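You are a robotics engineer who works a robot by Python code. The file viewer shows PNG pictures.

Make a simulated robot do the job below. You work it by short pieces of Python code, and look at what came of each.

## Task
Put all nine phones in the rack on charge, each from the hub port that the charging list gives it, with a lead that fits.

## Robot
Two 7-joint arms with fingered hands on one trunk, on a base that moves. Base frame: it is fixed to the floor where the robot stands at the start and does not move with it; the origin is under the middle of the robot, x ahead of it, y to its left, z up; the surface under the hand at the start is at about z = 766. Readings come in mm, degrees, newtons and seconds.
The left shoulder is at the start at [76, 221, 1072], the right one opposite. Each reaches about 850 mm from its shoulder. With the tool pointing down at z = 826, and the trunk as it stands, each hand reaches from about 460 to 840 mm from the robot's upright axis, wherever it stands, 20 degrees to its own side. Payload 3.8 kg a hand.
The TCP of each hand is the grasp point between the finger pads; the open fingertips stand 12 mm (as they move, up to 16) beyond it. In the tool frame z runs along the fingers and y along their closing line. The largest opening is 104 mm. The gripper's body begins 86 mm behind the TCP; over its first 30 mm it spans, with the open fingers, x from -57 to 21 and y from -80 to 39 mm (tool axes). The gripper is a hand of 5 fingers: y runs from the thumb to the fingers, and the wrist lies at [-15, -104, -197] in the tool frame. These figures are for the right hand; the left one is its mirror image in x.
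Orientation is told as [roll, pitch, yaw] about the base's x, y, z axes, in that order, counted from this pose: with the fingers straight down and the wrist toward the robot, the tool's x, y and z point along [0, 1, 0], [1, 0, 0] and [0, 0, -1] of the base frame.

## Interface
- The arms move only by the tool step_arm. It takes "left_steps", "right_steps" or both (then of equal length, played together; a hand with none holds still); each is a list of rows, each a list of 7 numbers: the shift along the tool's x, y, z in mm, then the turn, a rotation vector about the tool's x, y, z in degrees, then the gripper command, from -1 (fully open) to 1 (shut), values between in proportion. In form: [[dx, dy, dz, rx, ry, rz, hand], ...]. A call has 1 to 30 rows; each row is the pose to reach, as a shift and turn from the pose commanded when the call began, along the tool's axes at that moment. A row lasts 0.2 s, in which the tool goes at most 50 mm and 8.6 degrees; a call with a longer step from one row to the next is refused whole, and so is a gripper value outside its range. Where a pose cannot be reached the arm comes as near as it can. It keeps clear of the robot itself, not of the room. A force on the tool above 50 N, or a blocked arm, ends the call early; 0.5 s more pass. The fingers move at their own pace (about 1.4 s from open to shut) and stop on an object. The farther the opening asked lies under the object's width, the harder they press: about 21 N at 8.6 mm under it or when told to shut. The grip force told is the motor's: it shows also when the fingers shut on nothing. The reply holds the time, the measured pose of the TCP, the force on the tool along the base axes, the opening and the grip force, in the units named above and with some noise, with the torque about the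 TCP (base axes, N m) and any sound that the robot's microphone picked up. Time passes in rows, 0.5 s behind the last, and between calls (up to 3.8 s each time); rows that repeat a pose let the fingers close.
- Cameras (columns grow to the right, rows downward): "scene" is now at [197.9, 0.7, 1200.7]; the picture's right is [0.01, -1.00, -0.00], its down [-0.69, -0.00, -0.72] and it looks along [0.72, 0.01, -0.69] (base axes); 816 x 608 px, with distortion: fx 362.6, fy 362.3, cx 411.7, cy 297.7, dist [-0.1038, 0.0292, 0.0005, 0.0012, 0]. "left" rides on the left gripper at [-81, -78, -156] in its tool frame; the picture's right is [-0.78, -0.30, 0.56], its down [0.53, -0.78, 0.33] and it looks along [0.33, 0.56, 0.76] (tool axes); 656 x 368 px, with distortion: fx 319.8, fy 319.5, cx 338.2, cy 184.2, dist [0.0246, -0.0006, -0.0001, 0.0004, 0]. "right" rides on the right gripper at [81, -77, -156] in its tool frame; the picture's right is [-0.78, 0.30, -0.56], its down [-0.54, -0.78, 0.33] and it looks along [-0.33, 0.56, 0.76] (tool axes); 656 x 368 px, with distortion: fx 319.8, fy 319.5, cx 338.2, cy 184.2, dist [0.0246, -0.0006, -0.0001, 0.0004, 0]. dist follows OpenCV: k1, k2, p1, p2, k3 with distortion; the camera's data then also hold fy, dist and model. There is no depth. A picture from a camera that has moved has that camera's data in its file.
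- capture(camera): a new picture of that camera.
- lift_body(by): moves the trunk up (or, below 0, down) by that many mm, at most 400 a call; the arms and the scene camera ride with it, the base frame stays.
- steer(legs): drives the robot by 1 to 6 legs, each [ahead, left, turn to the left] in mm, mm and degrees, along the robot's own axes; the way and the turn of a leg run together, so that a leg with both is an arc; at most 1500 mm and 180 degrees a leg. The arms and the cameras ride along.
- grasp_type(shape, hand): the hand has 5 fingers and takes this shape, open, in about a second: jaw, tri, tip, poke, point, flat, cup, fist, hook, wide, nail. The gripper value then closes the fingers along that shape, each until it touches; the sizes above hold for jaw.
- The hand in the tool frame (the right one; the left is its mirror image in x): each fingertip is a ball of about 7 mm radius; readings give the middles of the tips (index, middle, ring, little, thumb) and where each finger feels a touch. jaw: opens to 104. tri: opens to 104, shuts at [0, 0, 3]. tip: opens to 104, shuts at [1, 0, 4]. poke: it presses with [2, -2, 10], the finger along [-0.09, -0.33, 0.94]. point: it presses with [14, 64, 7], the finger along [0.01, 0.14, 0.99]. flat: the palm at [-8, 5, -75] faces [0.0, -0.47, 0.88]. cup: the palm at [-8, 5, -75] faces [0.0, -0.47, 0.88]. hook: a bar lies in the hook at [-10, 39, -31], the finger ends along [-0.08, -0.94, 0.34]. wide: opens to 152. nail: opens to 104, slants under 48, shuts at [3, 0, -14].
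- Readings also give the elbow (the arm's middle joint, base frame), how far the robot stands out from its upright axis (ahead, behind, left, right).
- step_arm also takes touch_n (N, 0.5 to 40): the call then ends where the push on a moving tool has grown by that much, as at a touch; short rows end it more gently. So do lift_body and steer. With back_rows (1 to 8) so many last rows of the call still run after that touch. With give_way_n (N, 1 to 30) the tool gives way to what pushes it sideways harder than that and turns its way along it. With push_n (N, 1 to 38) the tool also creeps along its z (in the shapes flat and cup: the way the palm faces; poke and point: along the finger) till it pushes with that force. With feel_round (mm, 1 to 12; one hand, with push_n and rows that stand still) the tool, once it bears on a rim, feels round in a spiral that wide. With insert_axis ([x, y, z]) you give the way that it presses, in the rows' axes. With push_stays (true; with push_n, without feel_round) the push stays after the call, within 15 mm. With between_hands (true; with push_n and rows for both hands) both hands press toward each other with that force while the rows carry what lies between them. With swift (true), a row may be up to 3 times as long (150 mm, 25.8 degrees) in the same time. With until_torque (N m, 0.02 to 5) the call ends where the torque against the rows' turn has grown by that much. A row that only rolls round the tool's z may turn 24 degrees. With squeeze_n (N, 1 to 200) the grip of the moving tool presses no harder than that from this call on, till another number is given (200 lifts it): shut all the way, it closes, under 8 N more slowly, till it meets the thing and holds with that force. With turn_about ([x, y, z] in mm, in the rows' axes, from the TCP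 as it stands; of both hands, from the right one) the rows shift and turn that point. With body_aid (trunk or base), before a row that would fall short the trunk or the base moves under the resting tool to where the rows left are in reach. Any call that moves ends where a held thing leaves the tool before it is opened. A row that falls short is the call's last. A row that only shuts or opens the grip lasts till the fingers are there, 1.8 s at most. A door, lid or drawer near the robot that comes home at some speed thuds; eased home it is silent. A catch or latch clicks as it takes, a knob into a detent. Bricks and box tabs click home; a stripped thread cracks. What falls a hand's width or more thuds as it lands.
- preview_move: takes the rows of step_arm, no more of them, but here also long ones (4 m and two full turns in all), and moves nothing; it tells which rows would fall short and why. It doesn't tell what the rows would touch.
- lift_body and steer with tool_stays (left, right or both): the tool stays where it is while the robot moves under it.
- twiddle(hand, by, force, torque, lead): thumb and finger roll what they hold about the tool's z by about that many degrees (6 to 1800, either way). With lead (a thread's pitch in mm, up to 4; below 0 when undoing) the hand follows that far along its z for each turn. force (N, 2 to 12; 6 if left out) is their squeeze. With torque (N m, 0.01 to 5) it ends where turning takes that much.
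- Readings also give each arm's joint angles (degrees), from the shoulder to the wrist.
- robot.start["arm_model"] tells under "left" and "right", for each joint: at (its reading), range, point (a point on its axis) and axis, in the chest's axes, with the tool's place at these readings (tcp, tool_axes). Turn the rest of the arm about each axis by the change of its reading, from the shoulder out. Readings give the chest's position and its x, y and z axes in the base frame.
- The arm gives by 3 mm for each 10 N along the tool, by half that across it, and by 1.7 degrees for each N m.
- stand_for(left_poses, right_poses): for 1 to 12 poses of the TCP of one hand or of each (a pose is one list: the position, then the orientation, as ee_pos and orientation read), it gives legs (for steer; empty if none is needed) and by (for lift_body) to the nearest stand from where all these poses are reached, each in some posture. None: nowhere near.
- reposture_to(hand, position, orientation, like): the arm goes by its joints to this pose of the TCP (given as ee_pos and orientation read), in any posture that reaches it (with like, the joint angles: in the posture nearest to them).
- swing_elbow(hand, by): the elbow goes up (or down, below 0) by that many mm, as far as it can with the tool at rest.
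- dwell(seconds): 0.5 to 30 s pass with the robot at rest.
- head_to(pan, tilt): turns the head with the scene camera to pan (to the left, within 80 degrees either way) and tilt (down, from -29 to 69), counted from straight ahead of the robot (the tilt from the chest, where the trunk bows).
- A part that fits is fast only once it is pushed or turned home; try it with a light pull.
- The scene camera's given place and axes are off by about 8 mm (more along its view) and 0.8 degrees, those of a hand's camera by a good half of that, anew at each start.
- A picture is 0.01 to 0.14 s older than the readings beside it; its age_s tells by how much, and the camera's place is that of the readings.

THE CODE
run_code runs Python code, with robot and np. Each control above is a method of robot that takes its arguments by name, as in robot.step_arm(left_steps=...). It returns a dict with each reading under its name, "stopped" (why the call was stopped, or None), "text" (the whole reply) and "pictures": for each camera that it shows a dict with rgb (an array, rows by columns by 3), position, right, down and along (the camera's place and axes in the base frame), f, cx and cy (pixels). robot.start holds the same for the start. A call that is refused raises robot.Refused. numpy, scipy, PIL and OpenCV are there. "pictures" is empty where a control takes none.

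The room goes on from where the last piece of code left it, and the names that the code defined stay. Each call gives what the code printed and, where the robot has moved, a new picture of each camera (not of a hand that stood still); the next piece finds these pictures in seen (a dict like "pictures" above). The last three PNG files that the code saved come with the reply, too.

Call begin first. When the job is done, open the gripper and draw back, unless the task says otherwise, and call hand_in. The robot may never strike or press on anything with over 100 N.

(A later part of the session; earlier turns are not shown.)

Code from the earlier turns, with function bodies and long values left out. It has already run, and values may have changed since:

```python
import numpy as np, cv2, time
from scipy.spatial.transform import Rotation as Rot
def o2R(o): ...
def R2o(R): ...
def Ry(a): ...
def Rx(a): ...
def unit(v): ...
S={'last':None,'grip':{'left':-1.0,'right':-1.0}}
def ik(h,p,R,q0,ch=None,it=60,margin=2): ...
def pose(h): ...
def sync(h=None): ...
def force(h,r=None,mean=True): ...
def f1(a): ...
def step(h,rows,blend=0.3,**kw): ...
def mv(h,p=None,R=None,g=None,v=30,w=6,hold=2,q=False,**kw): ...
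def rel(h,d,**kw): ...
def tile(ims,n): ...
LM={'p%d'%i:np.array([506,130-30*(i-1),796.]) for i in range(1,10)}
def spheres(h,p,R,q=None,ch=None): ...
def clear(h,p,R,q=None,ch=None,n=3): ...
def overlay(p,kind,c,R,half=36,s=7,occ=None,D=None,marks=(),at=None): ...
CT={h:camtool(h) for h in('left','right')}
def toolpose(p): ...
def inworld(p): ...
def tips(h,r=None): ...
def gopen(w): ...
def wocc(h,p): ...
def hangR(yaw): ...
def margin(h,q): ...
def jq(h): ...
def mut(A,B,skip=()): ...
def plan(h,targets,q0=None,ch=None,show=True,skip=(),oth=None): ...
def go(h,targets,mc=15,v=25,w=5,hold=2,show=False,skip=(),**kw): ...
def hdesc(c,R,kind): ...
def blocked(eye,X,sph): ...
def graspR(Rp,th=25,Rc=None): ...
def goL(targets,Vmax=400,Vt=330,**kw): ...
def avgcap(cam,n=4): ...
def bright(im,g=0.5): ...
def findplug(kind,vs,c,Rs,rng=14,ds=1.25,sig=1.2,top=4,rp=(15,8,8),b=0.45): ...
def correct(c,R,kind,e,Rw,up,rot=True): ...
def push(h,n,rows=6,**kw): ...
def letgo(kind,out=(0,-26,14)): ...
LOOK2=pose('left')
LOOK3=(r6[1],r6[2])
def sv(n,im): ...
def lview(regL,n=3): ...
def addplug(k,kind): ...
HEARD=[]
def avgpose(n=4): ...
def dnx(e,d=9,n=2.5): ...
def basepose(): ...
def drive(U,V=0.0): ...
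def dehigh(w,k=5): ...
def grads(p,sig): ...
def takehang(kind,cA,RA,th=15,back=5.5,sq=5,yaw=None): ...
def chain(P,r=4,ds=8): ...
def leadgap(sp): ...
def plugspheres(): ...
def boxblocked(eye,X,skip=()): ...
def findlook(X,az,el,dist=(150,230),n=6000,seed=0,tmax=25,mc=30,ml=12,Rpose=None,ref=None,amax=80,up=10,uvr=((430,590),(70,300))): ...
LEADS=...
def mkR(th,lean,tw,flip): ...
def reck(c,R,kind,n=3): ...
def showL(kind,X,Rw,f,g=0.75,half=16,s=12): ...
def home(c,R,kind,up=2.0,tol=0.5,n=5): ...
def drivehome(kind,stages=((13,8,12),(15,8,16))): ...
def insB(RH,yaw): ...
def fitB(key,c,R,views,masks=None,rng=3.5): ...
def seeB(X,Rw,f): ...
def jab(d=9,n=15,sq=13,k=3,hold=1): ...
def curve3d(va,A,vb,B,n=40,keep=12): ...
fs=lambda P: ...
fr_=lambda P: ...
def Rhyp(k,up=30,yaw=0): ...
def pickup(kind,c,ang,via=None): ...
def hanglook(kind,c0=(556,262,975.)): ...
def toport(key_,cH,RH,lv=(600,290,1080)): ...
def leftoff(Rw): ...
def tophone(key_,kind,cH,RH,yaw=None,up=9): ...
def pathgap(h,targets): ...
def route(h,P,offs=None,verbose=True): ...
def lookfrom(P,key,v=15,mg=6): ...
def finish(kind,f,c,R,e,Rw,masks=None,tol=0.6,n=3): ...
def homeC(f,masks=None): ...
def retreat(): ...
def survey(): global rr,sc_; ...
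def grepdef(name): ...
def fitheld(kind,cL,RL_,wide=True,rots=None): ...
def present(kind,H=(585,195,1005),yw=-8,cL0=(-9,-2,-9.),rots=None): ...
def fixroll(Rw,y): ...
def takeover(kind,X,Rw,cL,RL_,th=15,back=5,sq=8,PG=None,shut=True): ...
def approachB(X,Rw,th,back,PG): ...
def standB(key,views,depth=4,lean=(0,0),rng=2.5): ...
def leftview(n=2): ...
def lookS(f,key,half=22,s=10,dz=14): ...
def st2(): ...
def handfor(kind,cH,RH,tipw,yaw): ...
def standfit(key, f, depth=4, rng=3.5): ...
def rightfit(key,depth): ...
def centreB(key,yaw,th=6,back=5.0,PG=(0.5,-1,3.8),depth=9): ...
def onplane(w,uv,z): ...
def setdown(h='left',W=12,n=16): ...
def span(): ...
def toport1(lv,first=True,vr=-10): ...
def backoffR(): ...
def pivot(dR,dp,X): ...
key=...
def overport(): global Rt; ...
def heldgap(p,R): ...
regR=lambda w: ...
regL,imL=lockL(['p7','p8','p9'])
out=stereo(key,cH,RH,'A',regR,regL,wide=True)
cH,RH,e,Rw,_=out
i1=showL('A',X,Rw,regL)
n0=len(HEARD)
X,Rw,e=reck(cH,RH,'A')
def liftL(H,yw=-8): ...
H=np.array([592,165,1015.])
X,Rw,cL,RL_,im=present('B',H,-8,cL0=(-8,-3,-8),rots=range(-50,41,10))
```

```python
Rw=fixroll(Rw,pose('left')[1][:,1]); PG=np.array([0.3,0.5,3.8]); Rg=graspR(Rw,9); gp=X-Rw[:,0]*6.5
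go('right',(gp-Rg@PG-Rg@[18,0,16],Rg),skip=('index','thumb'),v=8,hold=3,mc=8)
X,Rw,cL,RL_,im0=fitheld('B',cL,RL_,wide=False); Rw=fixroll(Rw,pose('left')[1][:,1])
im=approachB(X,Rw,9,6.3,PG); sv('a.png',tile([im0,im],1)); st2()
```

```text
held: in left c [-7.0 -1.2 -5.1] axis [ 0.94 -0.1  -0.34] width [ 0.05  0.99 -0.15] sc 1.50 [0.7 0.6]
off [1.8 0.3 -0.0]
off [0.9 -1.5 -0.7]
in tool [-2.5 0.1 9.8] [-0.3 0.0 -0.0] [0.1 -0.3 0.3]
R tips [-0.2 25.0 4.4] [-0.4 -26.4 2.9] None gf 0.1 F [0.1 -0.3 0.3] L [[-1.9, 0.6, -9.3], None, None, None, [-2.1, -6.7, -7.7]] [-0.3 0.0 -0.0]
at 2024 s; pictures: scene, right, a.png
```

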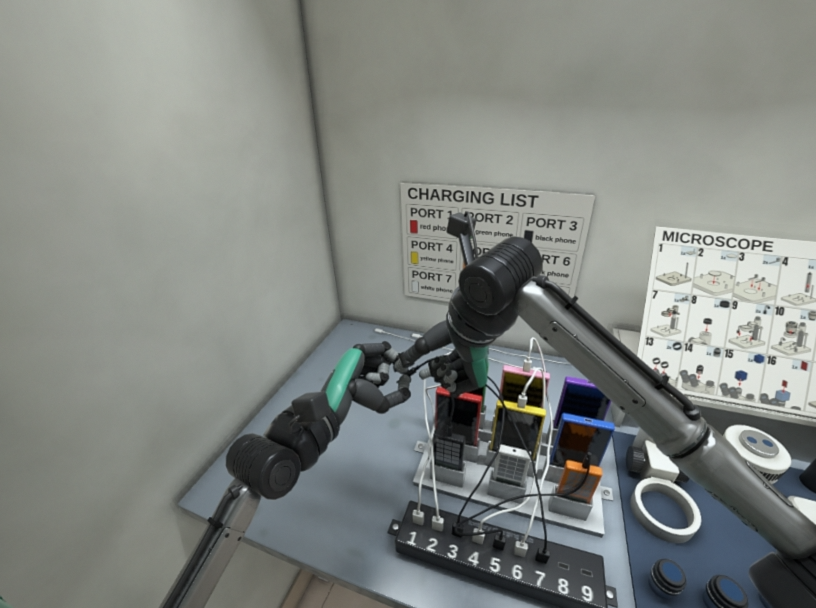

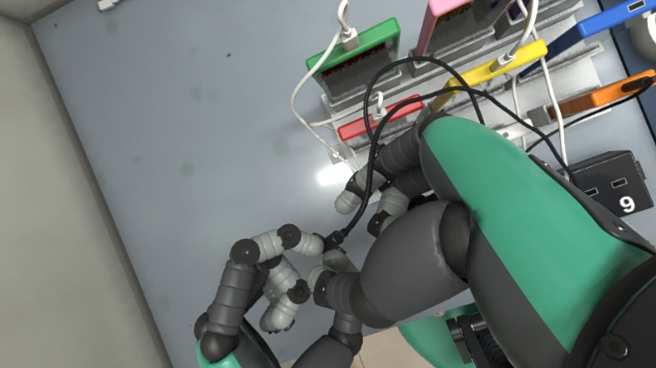

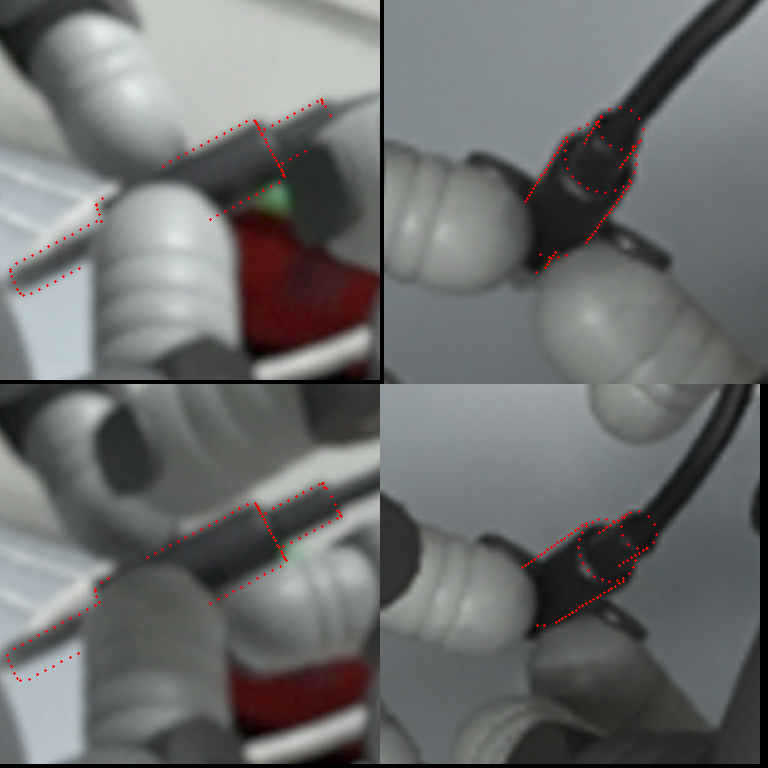

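```python
def heldR(X,Rw):
    r=avgcap('right',3); r['rgb']=bright(r['rgb'],0.7); wr=inworld(r); l=S['last']; occ=np.vstack([wocc('right',r),wocc('left',avgcap('left',1))]); tp,tR=toolpose(r)
    Xi,Ri,sc,cs,e=findplug('B',[(wr,occ)],X,[Rw],rng=2,ds=0.6,top=2,rp=(1,1,1)); u=unit(Xi-wr['position']); Xi=Xi+u*((X-Xi)@u)
    return Xi,tR.T@(Xi-Rw[:,0]*6.3-tp),overlay(wr,'B',Xi,Ri,30,7,occ)
for it in range(3):
    Xi,g,im=heldR(X,Rw); print('grasp point in tool',f1(g))
    if abs(g[0]-0.3)<0.6 and -0.6<g[1]<1.8: break
    p,R=pose('right'); mv('right',p+R@np.array([0.75*(g[0]-0.3),0.6*(g[1]-0.5),0]),R,v=1,hold=3,q=True)
sv('a.png',im)
```

```text
grasp point in tool [-2.2 0.1 3.2]
grasp point in tool [0.3 -0.1 3.4]
at 2025 s; pictures: scene, a.png
```

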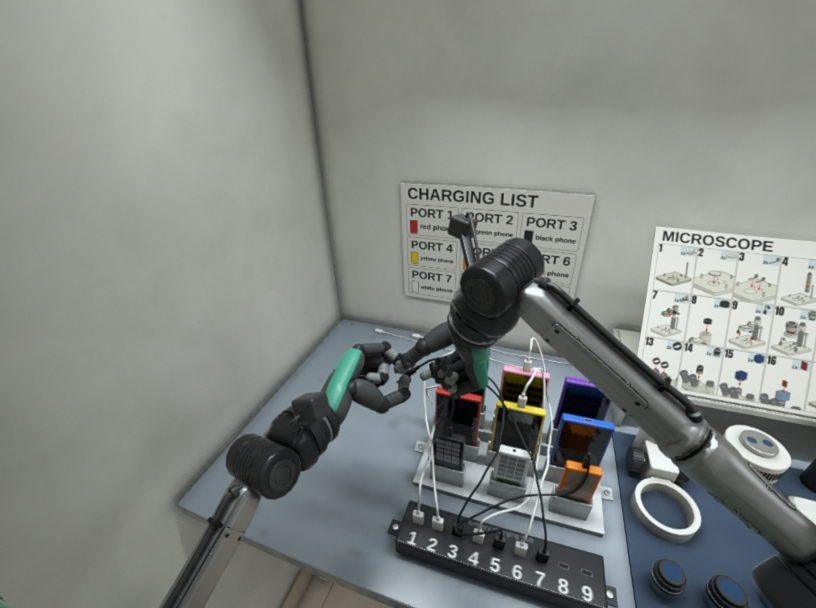

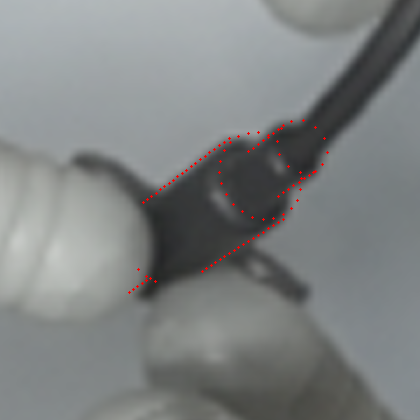

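```python
step('right',[[0,0,0,0,0,0,1]]*6,squeeze_n=5); st2(); print(tips('left'))
tp,tR,_=avgpose(2); cH,RH=tR.T@(Xi-tp),tR.T@Rw; print(hdesc(cH,RH,'B'))
wl=leftview(); sv('a.png',overlay(wl,'B',Xi,Rw,45,6,None))
```

```text
R tips [2.0 7.5 4.7] [-0.4 -12.3 3.2] [[1.6, 1.9, 4.9], None, None, None, [1.0, -5.9, 3.4]] gf 5.1 F [0.2 -0.6 -0.1] L [[-1.0, 1.5, -8.5], None, None, None, [0.5, -5.6, -10.2]] [-0.3 0.7 0.6]
(array([ -4. ,   5.6, -12.3]), array([ -3.3, -11. , -14.3]))
c [-0.6 -0.4 9.6] tip [-4.2 -0.4 32.3] theta 9.0 lean -0.1 twist -0.0
at 2028 s; pictures: scene, right, a.png
```

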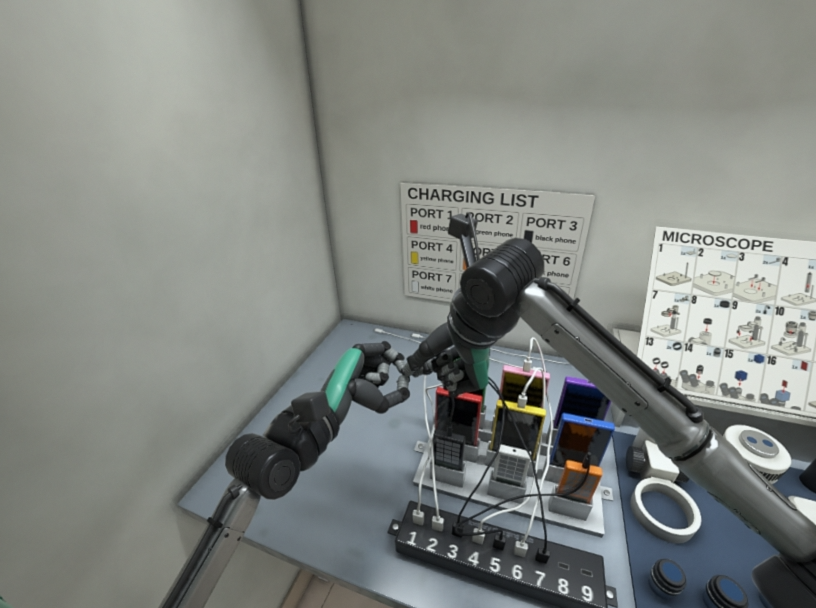

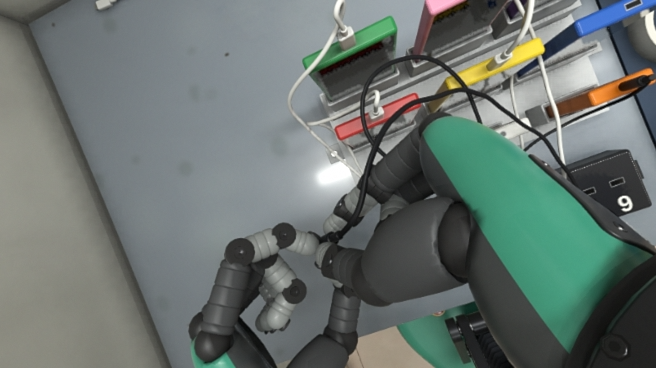

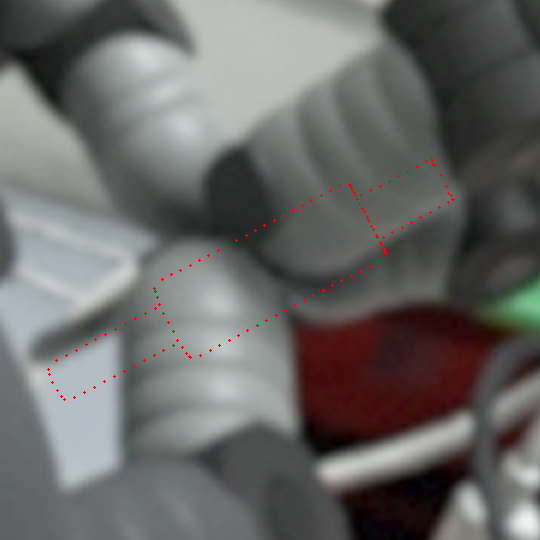

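```python
leftoff(Rw); key='white'; T=LM[key]; cH=np.array([0,-2,10.]); RH=mkR(9,2,0,1)
p,R=pose('left'); goL((p+[10,40,-10],R),v=12,hold=0)
LS={k:chain(v) for k,v in LEADS.items()}
for yaw in (-50,-40,-30,-20,0,20,40):
    p,R=handfor('B',cH,RH,T+[0,0,-10],yaw); q,e=ik('right',p,R,np.array([72,30,-75,115,35,-95,105.]))
    print(yaw,np.round(q),round(e,1),round(margin('right',q)),clear('right',p,R,q,n=2),mut(spheres('right',p,R,q),LS))
Rt=handfor('B',cH,RH,T,-30)[1]
W=[(np.array([570,110,1085.]),Rt),(np.array([560,0,1110.]),Rt)]; plan('right',W)
go('right',W[0],v=10,w=4,hold=0); go('right',W[1],v=10,hold=2,touch_n=3); st2()
```

```text
(array([2. , 7.5, 4.7]), array([ -0.4, -12.3,   3.2])) [[2.4, 2.0, 4.7], None, None, None, [0.9, -6.0, 2.9]] 4.7
-50 [  70.   13.  -78.   92.   31. -108.  121.] 0.0 7 [(19, 'index', 'yellow'), (26, 'index', 'blue')] (18, 'thumb', 'o.l3')
-40 [  71.   17.  -79.   96.   31. -102.  113.] 0.0 13 [(14, 'index', 'yellow'), (24, 'index', 'pl_yellow')] (19, 'thumb', 'o.l3')
-30 [ 71.  21. -80.  99.  32. -96. 106.] 0.1 19 [(9, 'index', 'yellow'), (16, 'index', 'pl_yellow')] (21, 'thumb', 'o.l3')
-20 [ 71.  24. -80. 102.  33. -89.  97.] 0.1 26 [(6, 'index', 'yellow'), (8, 'index', 'pl_yellow')] (17, 'index', 'o.l4')
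0 [ 72.  30. -81. 104.  39. -74.  78.] 0.0 40 [(-5, 'index', 'pl_yellow'), (3, 'index', 'yellow')] (4, 'index', 'o.l4')
20 [ 74.  34. -81. 101.  50. -61.  55.] 0.0 43 [(-4, 'index', 'pl_yellow'), (1, 'curl', 'pl_yellow')] (5, 'index', 'o.l4')
40 [ 77.  34. -83.  96.  69. -53.  26.] 0.1 48 [(-7, 'curl', 'pl_yellow'), (7, 'index', 'yellow')] (1, 'curl', 'o.l4')
[570.0 110.0 1085.0] q [  91    0  -73   90   48 -113  109] e0/0 el [ 425 -195 1189] index-pl_red:73 curl-pl_red:86 index-pl_green:94 
[560.0 0.0 1110.0] q [  95   21  -72  109   58 -113  108] e0/0 el [ 415 -303 1209] index-pl_red:158 index-pl_yellow:166 index-pl_green:167 
R tips [0.7 6.8 3.9] [-1.0 -11.6 3.5] [[1.5, 0.9, 4.9], None, None, None, [0.8, -7.2, 4.4]] gf 2.7 F [-0.5 -0.1 0.0] L None [0.3 -0.2 -0.3]
at 2044 s; pictures: scene, right, left
```

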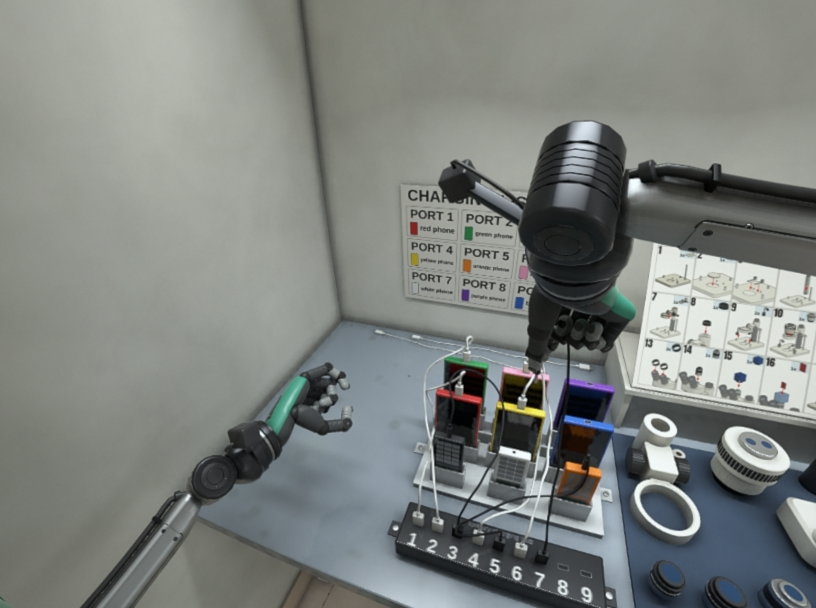

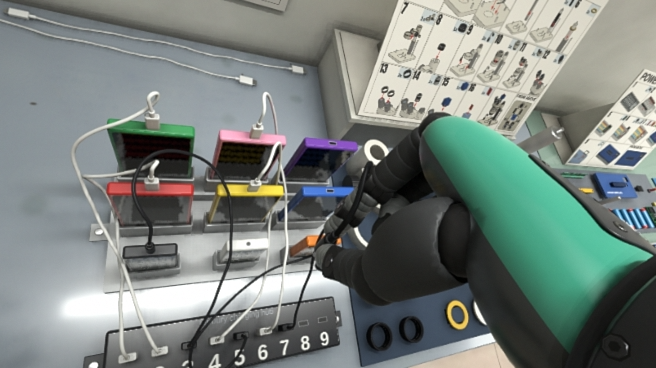

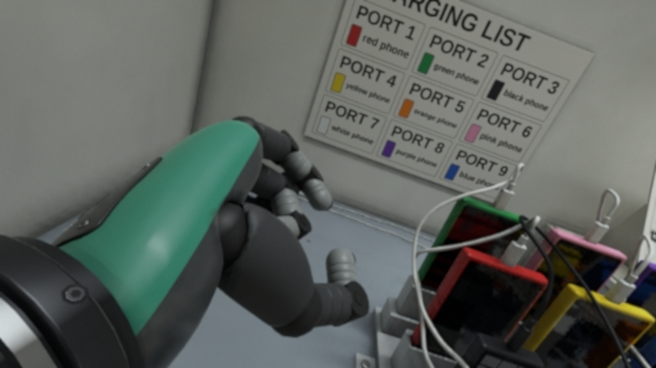

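```python
YW=-36; p,Rt=handfor('B',cH,RH,T+[0,0,40],YW)
W=[(p+[-30,0,50],Rt),(p,Rt)]; plan('right',W); print(pathgap('right',W))
go('right',W[0],v=10,hold=0,touch_n=3); go('right',W[1],v=6,hold=2,touch_n=3); st2()
pf,Rf_=handfor('B',cH,RH,T+[0,0,3],YW); qf=ik('right',pf,Rf_,jq('right'))[0]
def rview(res,pf,Rf_):
    cp=pf+Rf_@CT['right'][0]
    for i,r_ in enumerate(res[:8]):
        Bl=np.vstack(list(spheres('left',r_[1],r_[2],r_[3]).values())); Lc=np.vstack([chain(v) for v in LEADS.values()]); eye=r_[1]+r_[2]@CT['left'][0]
        print(i,round(r_[0]),f1(r_[1]),r_[5:],'right view gap',round(blocked(cp,T+[0,0,10],Bl),1),'cords in view',round(blocked(eye,T+[0,0,6],Lc),1))
resA=findlook(T+[0,0,8],(95,132),(16,36),dist=(140,300),ref=LOOK2,amax=90,ml=18,Rpose=(pf,Rf_,qf)); rview(resA,pf,Rf_)
print(); resB=findlook(T+[0,0,8],(160,195),(12,32),dist=(140,280),ref=LOOK3,amax=90,ml=18,Rpose=(pf,Rf_,qf)); rview(resB,pf,Rf_)
```

```text
[578.8 2.6 1008.3] q [ 99  21 -94 107  59 -98 123] e0/0 el [ 415 -301 1223] index-pl_yellow:83 index-yellow:102 curl-pl_yellow:108 
[608.8 2.6 958.3] q [ 95  19 -98 100  54 -91 121] e0/0 el [ 418 -292 1201] index-pl_yellow:29 index-yellow:44 curl-pl_yellow:55 
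39
R tips [0.9 5.8 4.6] [-1.1 -13.8 2.8] [[2.0, 1.7, 4.8], None, None, None, [1.1, -6.4, 4.2]] gf 2.9 F [-0.1 0.4 -0.0] L None [0.0 -0.1 -0.3]
134 [659.3 142.7 957.9] [10.5 -41.3 -45.7] [ 16  45 -20 110  66 -23 -28] uv [586. 134.] d 245 az 128 el 28 arm 52 lead 24
135 [654.5 131.2 967.8] [-18.3 -54.8 -28.7] [ 10  29  -8 102 107 -31 -62] uv [583. 255.] d 257 az 125 el 25 arm 65 lead 28
136 [638.8 155.5 933.1] [-33.0 -48.4 -11.5] [  3  30  -6 104 106 -26 -54] uv [572. 226.] d 269 az 126 el 21 arm 105 lead 39
137 [675.3 147.9 957.1] [20.3 -43.7 -61.8] [ 17  37 -15 101  96 -33 -69] uv [581.  99.] d 252 az 119 el 21 arm 63 lead 27
137 [647.7 135.7 962.4] [-31.0 -52.4 -18.1] [  8  28  -6 102 109 -31 -58] uv [565. 272.] d 266 az 124 el 25 arm 78 lead 31
0 134 [659.3 142.7 957.9] (245, 128, 28, 52, 24) right view gap 71.5 cords in view 6.2
1 135 [654.5 131.2 967.8] (257, 125, 25, 65, 28) right view gap 88.4 cords in view 4.7
2 136 [638.8 155.5 933.1] (269, 126, 21, 105, 39) right view gap 121.0 cords in view 3.0
3 137 [675.3 147.9 957.1] (252, 119, 21, 63, 27) right view gap 82.6 cords in view 3.4
4 137 [647.7 135.7 962.4] (266, 124, 25, 78, 31) right view gap 99.6 cords in view 4.7
5 138 [632.7 128.6 970.6] (253, 132, 18, 59, 27) right view gap 75.1 cords in view 2.8
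6 140 [633.6 164.6 925.6] (278, 125, 18, 106, 43) right view gap 121.3 cords in view 1.6
7 140 [602.4 170.0 890.7] (283, 130, 17, 125, 48) right view gap 130.3 cords in view 2.2

112 [585.8 128.8 966.8] [47.4 -45.1 -44.4] [-18  -3 -11 130  -4 -15 -34] uv [555.  94.] d 221 az 162 el 12 arm 32 lead 50
113 [583.2 96.7 927.4] [24.7 -45.2 -37.0] [-15   5 -12 127  10 -22 -26] uv [462. 152.] d 230 az 164 el 13 arm 36 lead 33
114 [594.3 85.8 946.1] [-2.2 -54.1 -16.4] [-13   5 -11 124  22 -16 -19] uv [490. 233.] d 227 az 164 el 21 arm 40 lead 38
114 [592.6 73.7 919.0] [-5.2 -48.6 -17.5] [-11   7 -12 122  25 -20 -17] uv [443. 206.] d 224 az 164 el 19 arm 36 lead 32
116 [600.6 113.4 940.5] [31.1 -36.8 -31.5] [-12  -9 -12 128 -10 -34 -28] uv [503. 111.] d 206 az 167 el 20 arm 30 lead 18
0 112 [585.8 128.8 966.8] (221, 162, 12, 32, 50) right view gap 30.8 cords in view 11.9
1 113 [583.2 96.7 927.4] (230, 164, 13, 36, 33) right view gap 26.6 cords in view 12.9
2 114 [594.3 85.8 946.1] (227, 164, 21, 40, 38) right view gap 22.3 cords in view 14.2
3 114 [592.6 73.7 919.0] (224, 164, 19, 36, 32) right view gap 22.4 cords in view 14.0
4 116 [600.6 113.4 940.5] (206, 167, 20, 30, 18) right view gap 15.0 cords in view 15.1
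5 118 [591.5 74.8 914.9] (224, 164, 19, 39, 28) right view gap 28.4 cords in view 14.0
6 125 [604.1 106.8 946.9] (223, 163, 31, 33, 19) right view gap 36.4 cords in view 14.9
7 126 [571.5 79.8 925.3] (242, 168, 22, 39, 40) right view gap 31.8 cords in view 15.3
at 2052 s; pictures: scene, right
```

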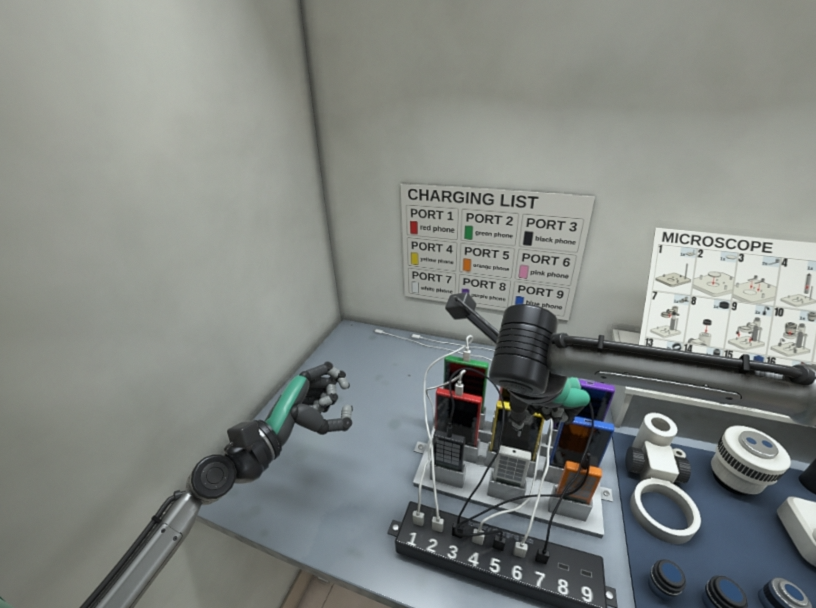

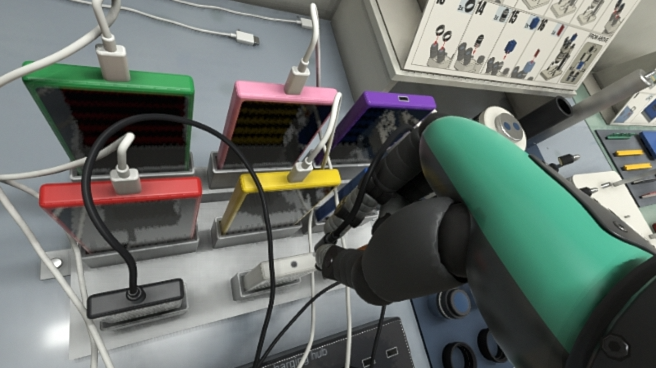

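```python
p,R=handfor('B',cH,RH,T+[0,0,12],YW); go('right',(p,R),v=6,hold=3,mc=6,touch_n=3)
PA=resA[0][1:3]; PB=resB[2][1:3]; S['deh']=5
fA,wA=lookfrom(PA,key); fB,wB=lookfrom(PB,key)
c_,R_,e,Rw,im=fitB(key,cH,RH,[wA,wB],rng=5); sv('a.png',im); st2()
```

```text
route via [] lead gap 24 clear 31
left lock [1.7 1.1 0.3] 0.39
route via ['[659.7 188.0 957.8]', '[594.3 130.8 946.1]'] lead gap 32 clear 34
left lock [0.0 -0.1 0.2] 0.64
tip-socket [-3.5 -0.4 10.2] tilt [-8.5 0.5] [0.8 0.7] seen-reck [-4.4 -1.0 -2.3] | c [-1.9 -2.0 12.3] tip [-7.3 -4.1 34.6] theta 13.6 lean -5.1 twist -0.1 F [0.3 -0.2 -0.6]
R tips [0.9 5.8 4.6] [-1.1 -13.8 2.8] [[2.4, 0.4, 4.7], None, None, None, [0.9, -6.1, 4.1]] gf 3.4 F [0.3 -0.2 -0.6] L None [-0.1 -0.0 0.2]
at 2065 s; pictures: scene, right, left, a.png
```

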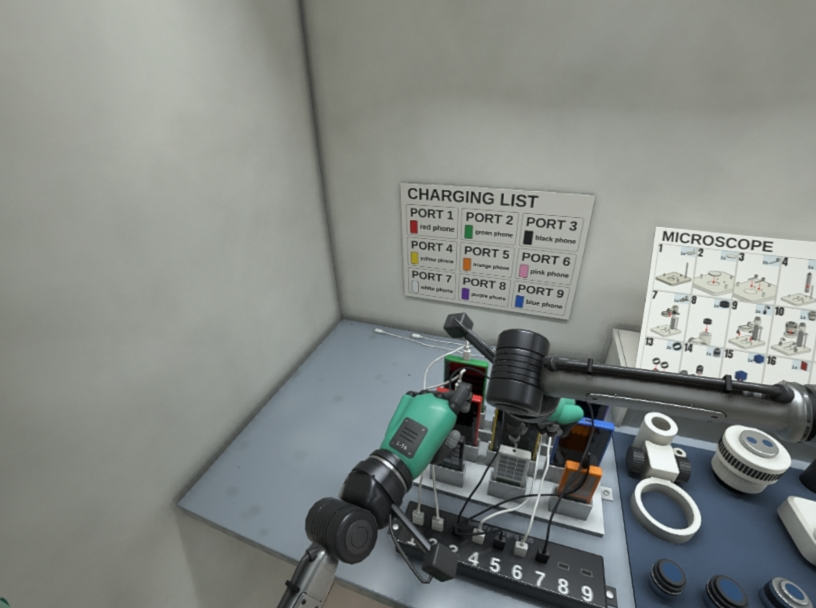

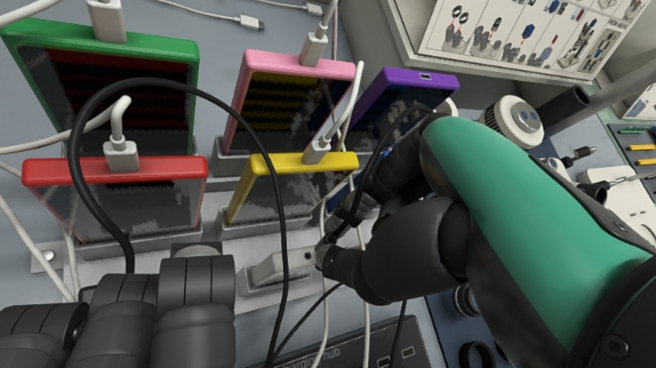

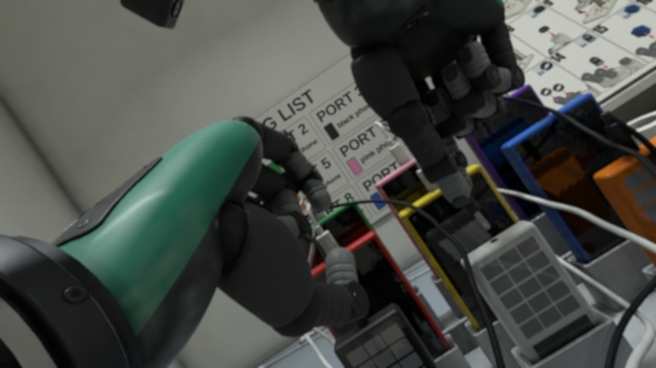

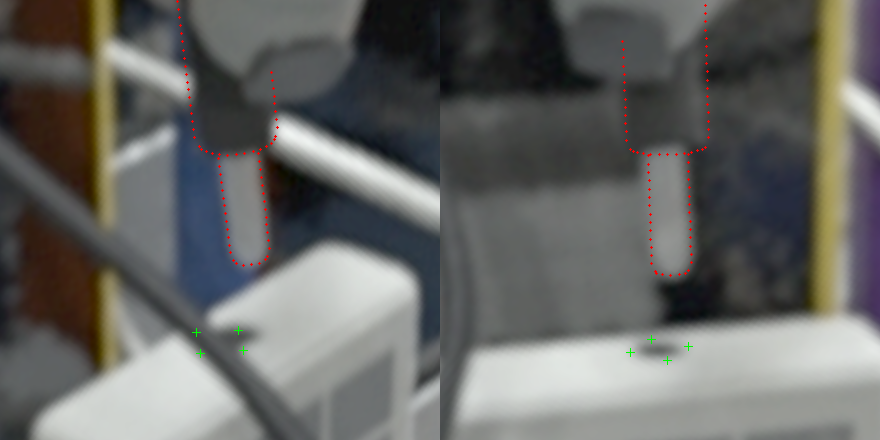

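```python
cH,RH=c_,R_
correct(cH,RH,'B',np.array([-1.5,-0.9,9.6]),Rw,7)
pf,Rf_=pose('right'); qf=jq('right'); print(f1(R2o(Rf_)))
resA=findlook(T+[0,0,8],(100,142),(20,48),dist=(140,300),ref=PA,amax=70,ml=18,Rpose=(pf,Rf_,qf),n=9000,tmax=35)
Lc=np.vstack([chain(v) for v in LEADS.values()])
good=[r_ for r_ in resA if min(blocked(r_[1]+r_[2]@CT['left'][0],T+[0,0,z],Lc) for z in(0,8,18))>9]; rview(good,pf,Rf_)
```

```text
[13.6 -5.2 -36.0]
109 [684.1 16.7 988.9] [19.0 -42.3 -79.0] [ 36  25 -26  90  94 -46 -69] uv [583. 280.] d 197 az 121 el 41 arm 29 lead 20
115 [657.8 153.0 961.6] [17.4 -37.5 -50.6] [ 12  33  -9 113  61 -37 -38] uv [581.  99.] d 252 az 127 el 28 arm 66 lead 31
116 [664.1 106.1 987.1] [22.6 -36.3 -59.1] [ 19  31 -15 112  58 -41 -38] uv [580. 162.] d 237 az 131 el 35 arm 31 lead 20
117 [634.6 140.1 972.3] [17.1 -41.1 -46.4] [  5  30  -7 120  50 -34 -30] uv [570. 144.] d 254 az 137 el 28 arm 38 lead 34
119 [674.6 51.6 1001.5] [14.7 -43.8 -69.6] [ 30  29 -22  98  89 -43 -59] uv [582. 271.] d 227 az 124 el 40 arm 30 lead 21
0 134 [634.9 151.3 949.5] (251, 134, 43, 31, 27) right view gap 62.7 cords in view 11.3
1 145 [617.2 164.6 958.8] (273, 134, 46, 32, 41) right view gap 68.5 cords in view 11.6
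2 146 [633.0 141.1 975.0] (276, 133, 44, 30, 25) right view gap 55.1 cords in view 11.2
3 151 [623.8 131.9 980.1] (278, 137, 44, 36, 43) right view gap 79.1 cords in view 11.7
4 152 [618.0 158.3 962.4] (283, 131, 47, 35, 38) right view gap 68.6 cords in view 11.4
5 154 [587.2 166.6 928.4] (268, 137, 44, 29, 55) right view gap 71.7 cords in view 11.7
6 155 [582.3 166.7 924.5] (268, 137, 44, 29, 57) right view gap 71.6 cords in view 11.7
7 161 [583.5 130.1 947.0] (289, 137, 43, 43, 25) right view gap 71.6 cords in view 11.6
at 2066 s; pictures: scene, right
```

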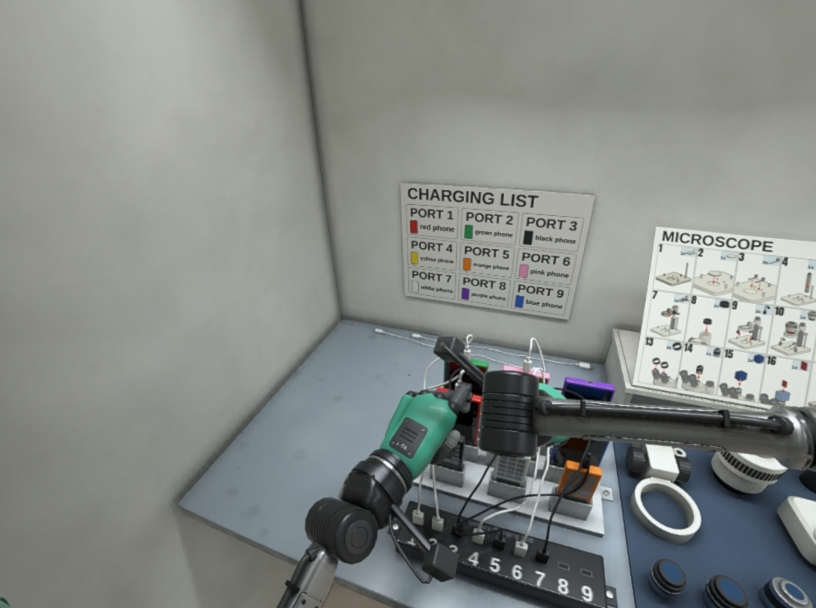

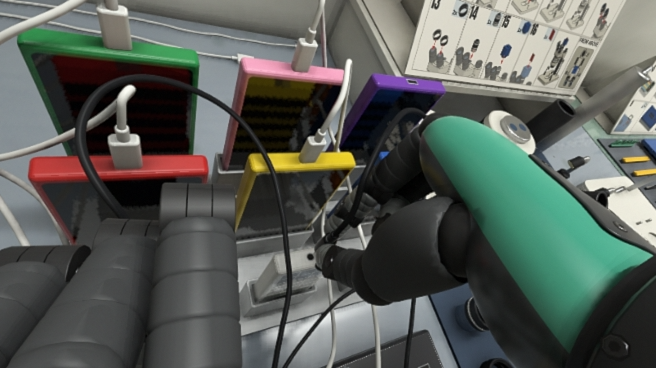

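```python
wB=lview(fB,4); PA=resA[2][1:3]; print(blocked(PA[0]+PA[1]@CT['left'][0],T,Lc)); fA,wA=lookfrom(PA,key)
c_,R_,e,Rw,im=fitB(key,cH,RH,[wA,wB],rng=3.5); sv('a.png',im); st2()
```

```text
5.434056041574271
route via ['[593.9 130.6 945.5]', '[664.1 151.1 987.1]'] lead gap 20 clear 31
left lock [-0.6 -0.5 -0.0] 0.94
tip-socket [-1.0 -0.1 6.1] tilt [-7.3 6.8] [1.2 1.0] seen-reck [2.6 -1.1 -0.5] | c [-2.2 4.6 13.7] tip [-6.9 -1.4 35.4] theta 12.1 lean -15.1 twist 0.1 F [-0.1 0.1 -0.2]
R tips [0.9 5.8 4.6] [-1.1 -13.8 2.8] [[2.3, 1.0, 5.4], None, None, None, [1.5, -7.6, 4.3]] gf 3.3 F [-0.1 0.1 -0.2] L None [-0.4 -0.3 0.1]
at 2072 s; pictures: scene, left, a.png
```

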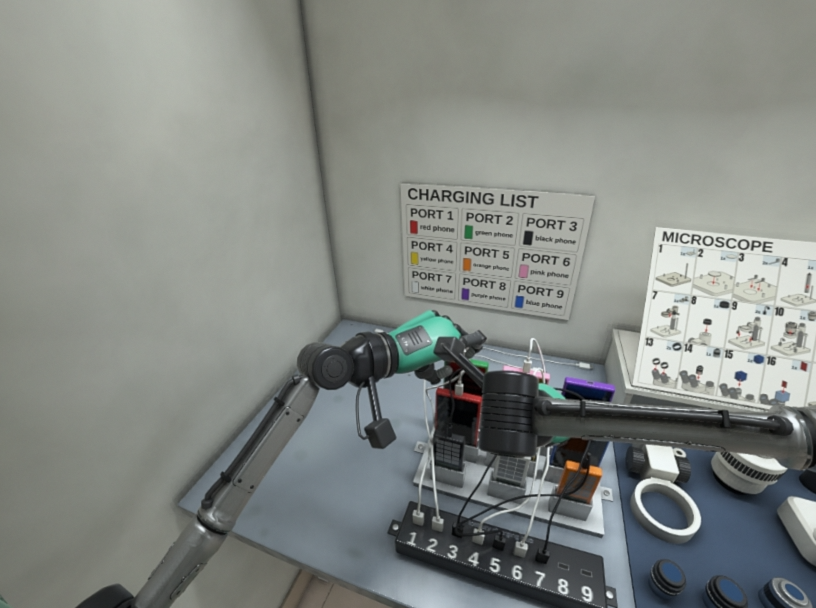

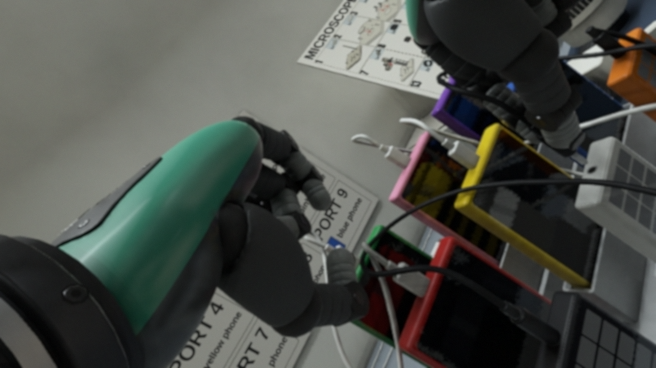

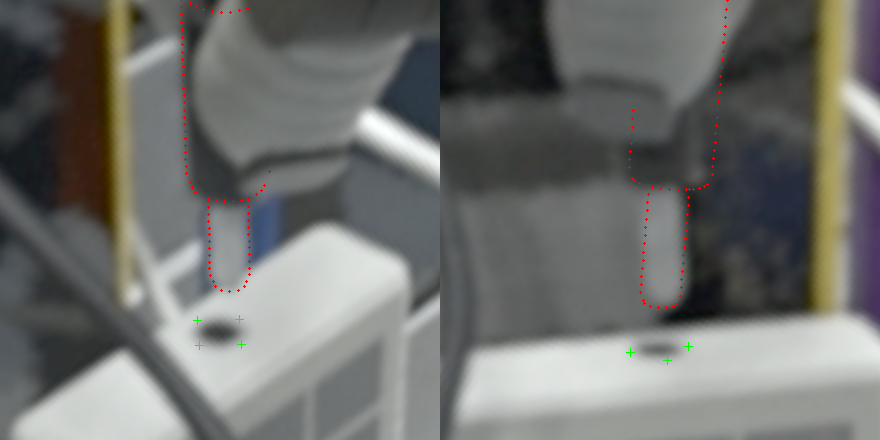

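```python
p0=avgpose(2)[0]; tgt=p0+[1.4,-0.05,-4.0]
def goto(tgt,tol=0.45,n=4):
    for it in range(n):
        e=tgt-avgpose(2)[0]
        if np.linalg.norm(e[:2])<tol and abs(e[2])<0.9: break
        p,R=pose('right'); mv('right',p+e*(1 if it==0 else 0.65),R,v=1.5,hold=3,q=True)
    print('left over',f1(tgt-avgpose(2)[0]))
goto(tgt); sv('a.png',lookS(fA,key,18,13,10))
```

```text
left over [0.3 -0.3 -0.4]
at 2075 s; pictures: scene, right, a.png
```

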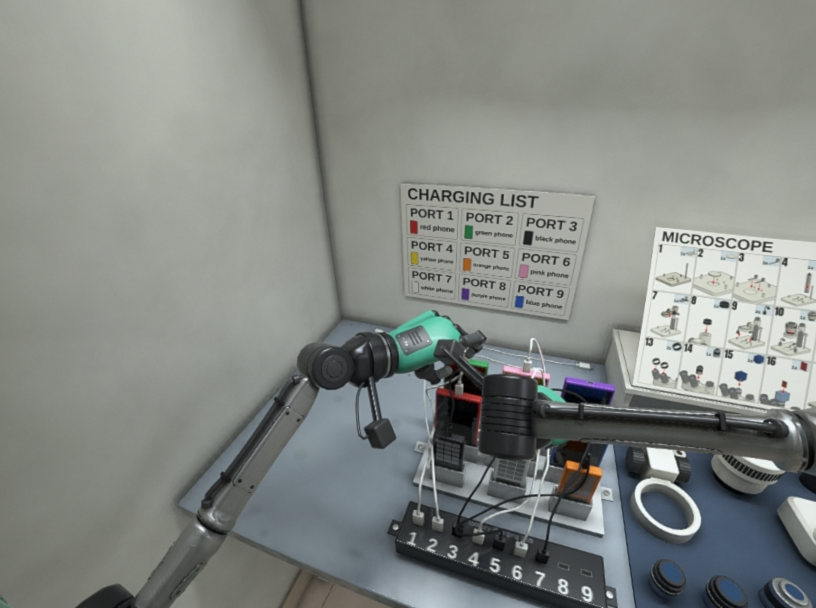

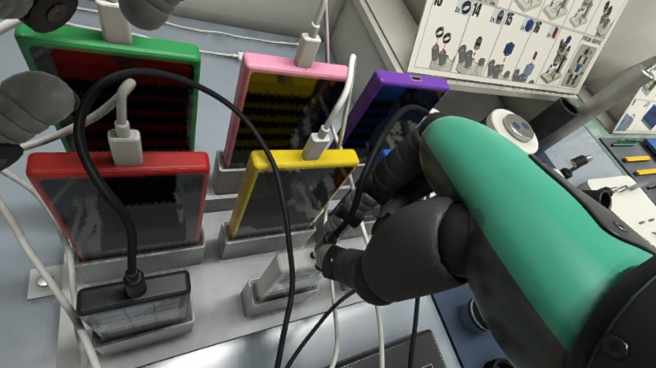

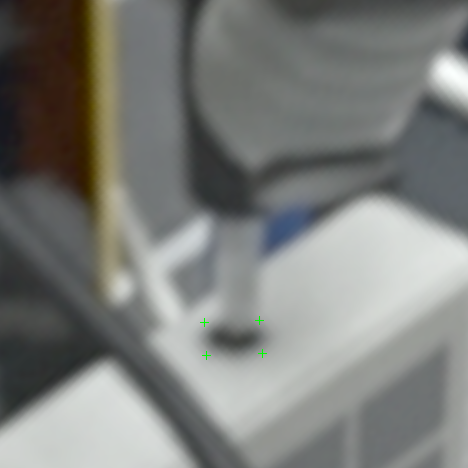

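```python
z0=pose('right')[0][2]; r=rel('right',[0.2,-0.1,-10],v=2,q=True,hold=1,touch_n=5,squeeze_n=7); st2(); print(z0-pose('right')[0][2])
sv('a.png',lookS(fA,key,18,13,10))
```

```text
R tips [2.0 6.4 4.3] [0.7 -11.7 3.1] [[1.9, 1.4, 4.5], None, None, None, [0.4, -7.3, 3.9]] gf 7.3 F [-0.1 -0.0 3.6] L None [0.4 -0.7 0.3]
9.551981006619826
at 2077 s; pictures: scene, right, a.png
```

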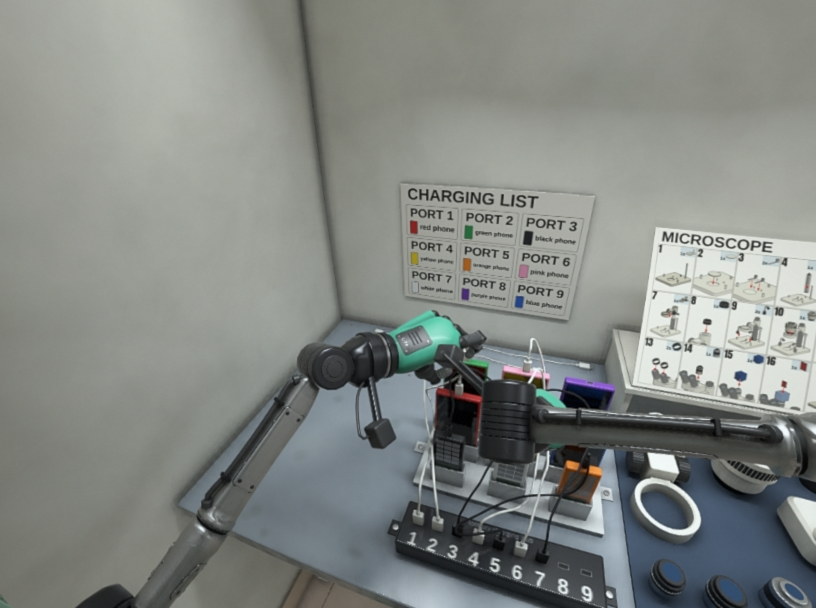

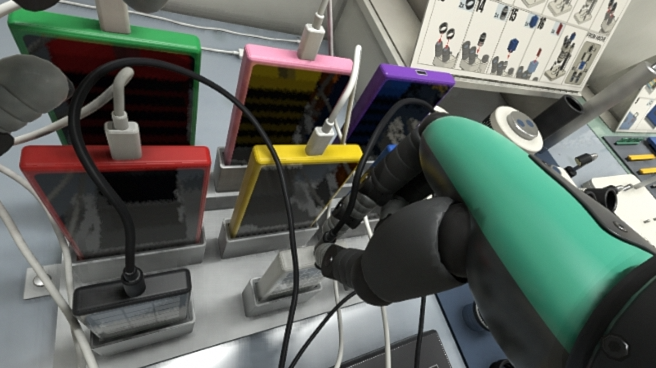

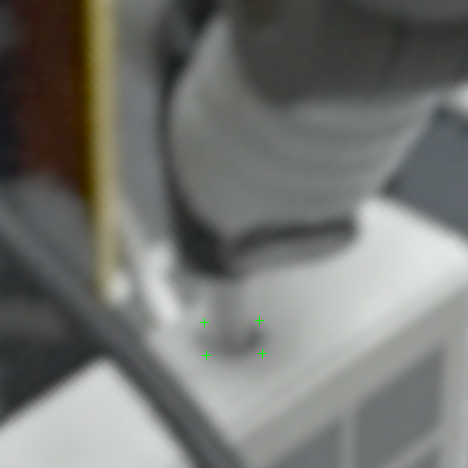

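```python
n0=len(HEARD); jab(14,n=15,sq=12); print(HEARD[n0:])
p,R=pose('right'); dz=max(0,min(8,avgpose(1)[0][2]-p[2]+1)) if False else 0
F=force('right'); step('right',[list(R.T@np.array([0,0,max(2,F[2]*0.55)]))+[0,0,0,gopen(19)]]*3,squeeze_n=200); sync('right'); rel('right',[0,0,5],v=3,q=True); st2(); print(HEARD[n0:])
sv('a.png',tile([rightfit(key,12)[4],lookS(fA,key)],2))
```

```text
jab F [4.0 -5.6 3.6] z 901.7 tips [1.9 -1.6 2.4] [-4.9 -0.6 -1.1] None 
[]
R tips [-0.3 17.2 4.1] [1.2 -18.1 3.2] None gf 0.0 F [0.5 0.2 -0.3] L None [-0.0 -0.3 0.2]
[]
at 2080 s; pictures: scene, right, a.png
```

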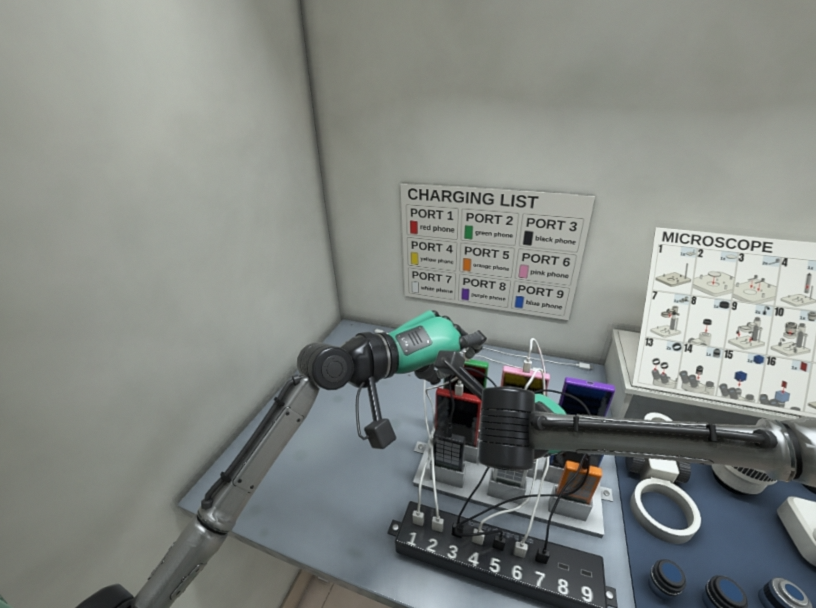

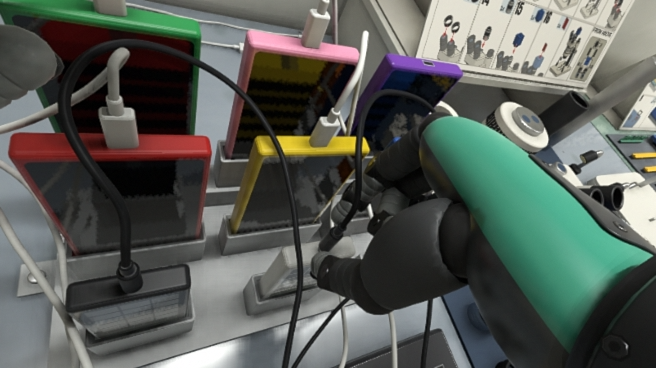

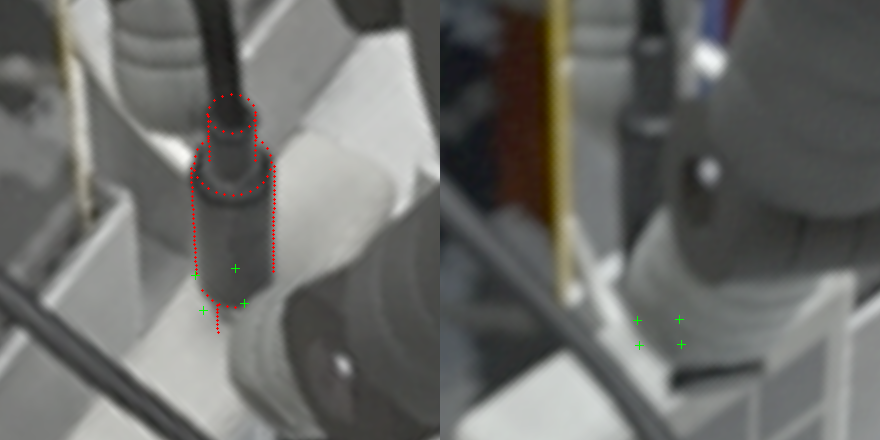

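```python
rel('right',[0,0,3],v=3,q=True)
b=route('left',PB); goL(b[1],v=15,w=4,hold=3)
Rg=graspR(hangR(-42),7); pf=T+[0,0,20]-Rg@np.array([0.3,-1,3.8]); qf=ik('right',pf,Rg,jq('right'))[0]
print(clear('right',pf,Rg,qf),mut(spheres('right',pf,Rg,qf),spheres('left',*pose('left'),jq('left'))))
im=centreB(key,-42,7,5.5,PG=(0.3,-1,3.8),depth=8.3); sv('a.png',tile([im,lookS(fB,key)],2)); st2()
```

```text
route via ['[594.3 130.8 946.1]'] lead gap 17 clear 17
[(16, 'index', 'yellow'), (24, 'index', 'pl_yellow'), (29, 'index', 'blue')] (23, 'wrist', 'o.palm')
sees [-0.3 -0.6 14.7] sc 1.42 off [-0.6 0.8 -0.2]
sees [-0.6 -1.5 14.7] sc 1.58 off [-1.2 0.3 0.8]
sees [-1.1 -0.3 14.7] sc 1.56 off [0.0 0.2 -0.3]
R tips [-0.3 17.2 4.1] [1.2 -18.1 3.2] None gf 0.1 F [-0.1 0.3 0.2] L None [0.4 0.1 -0.0]
at 2087 s; pictures: scene, right, left, a.png
```

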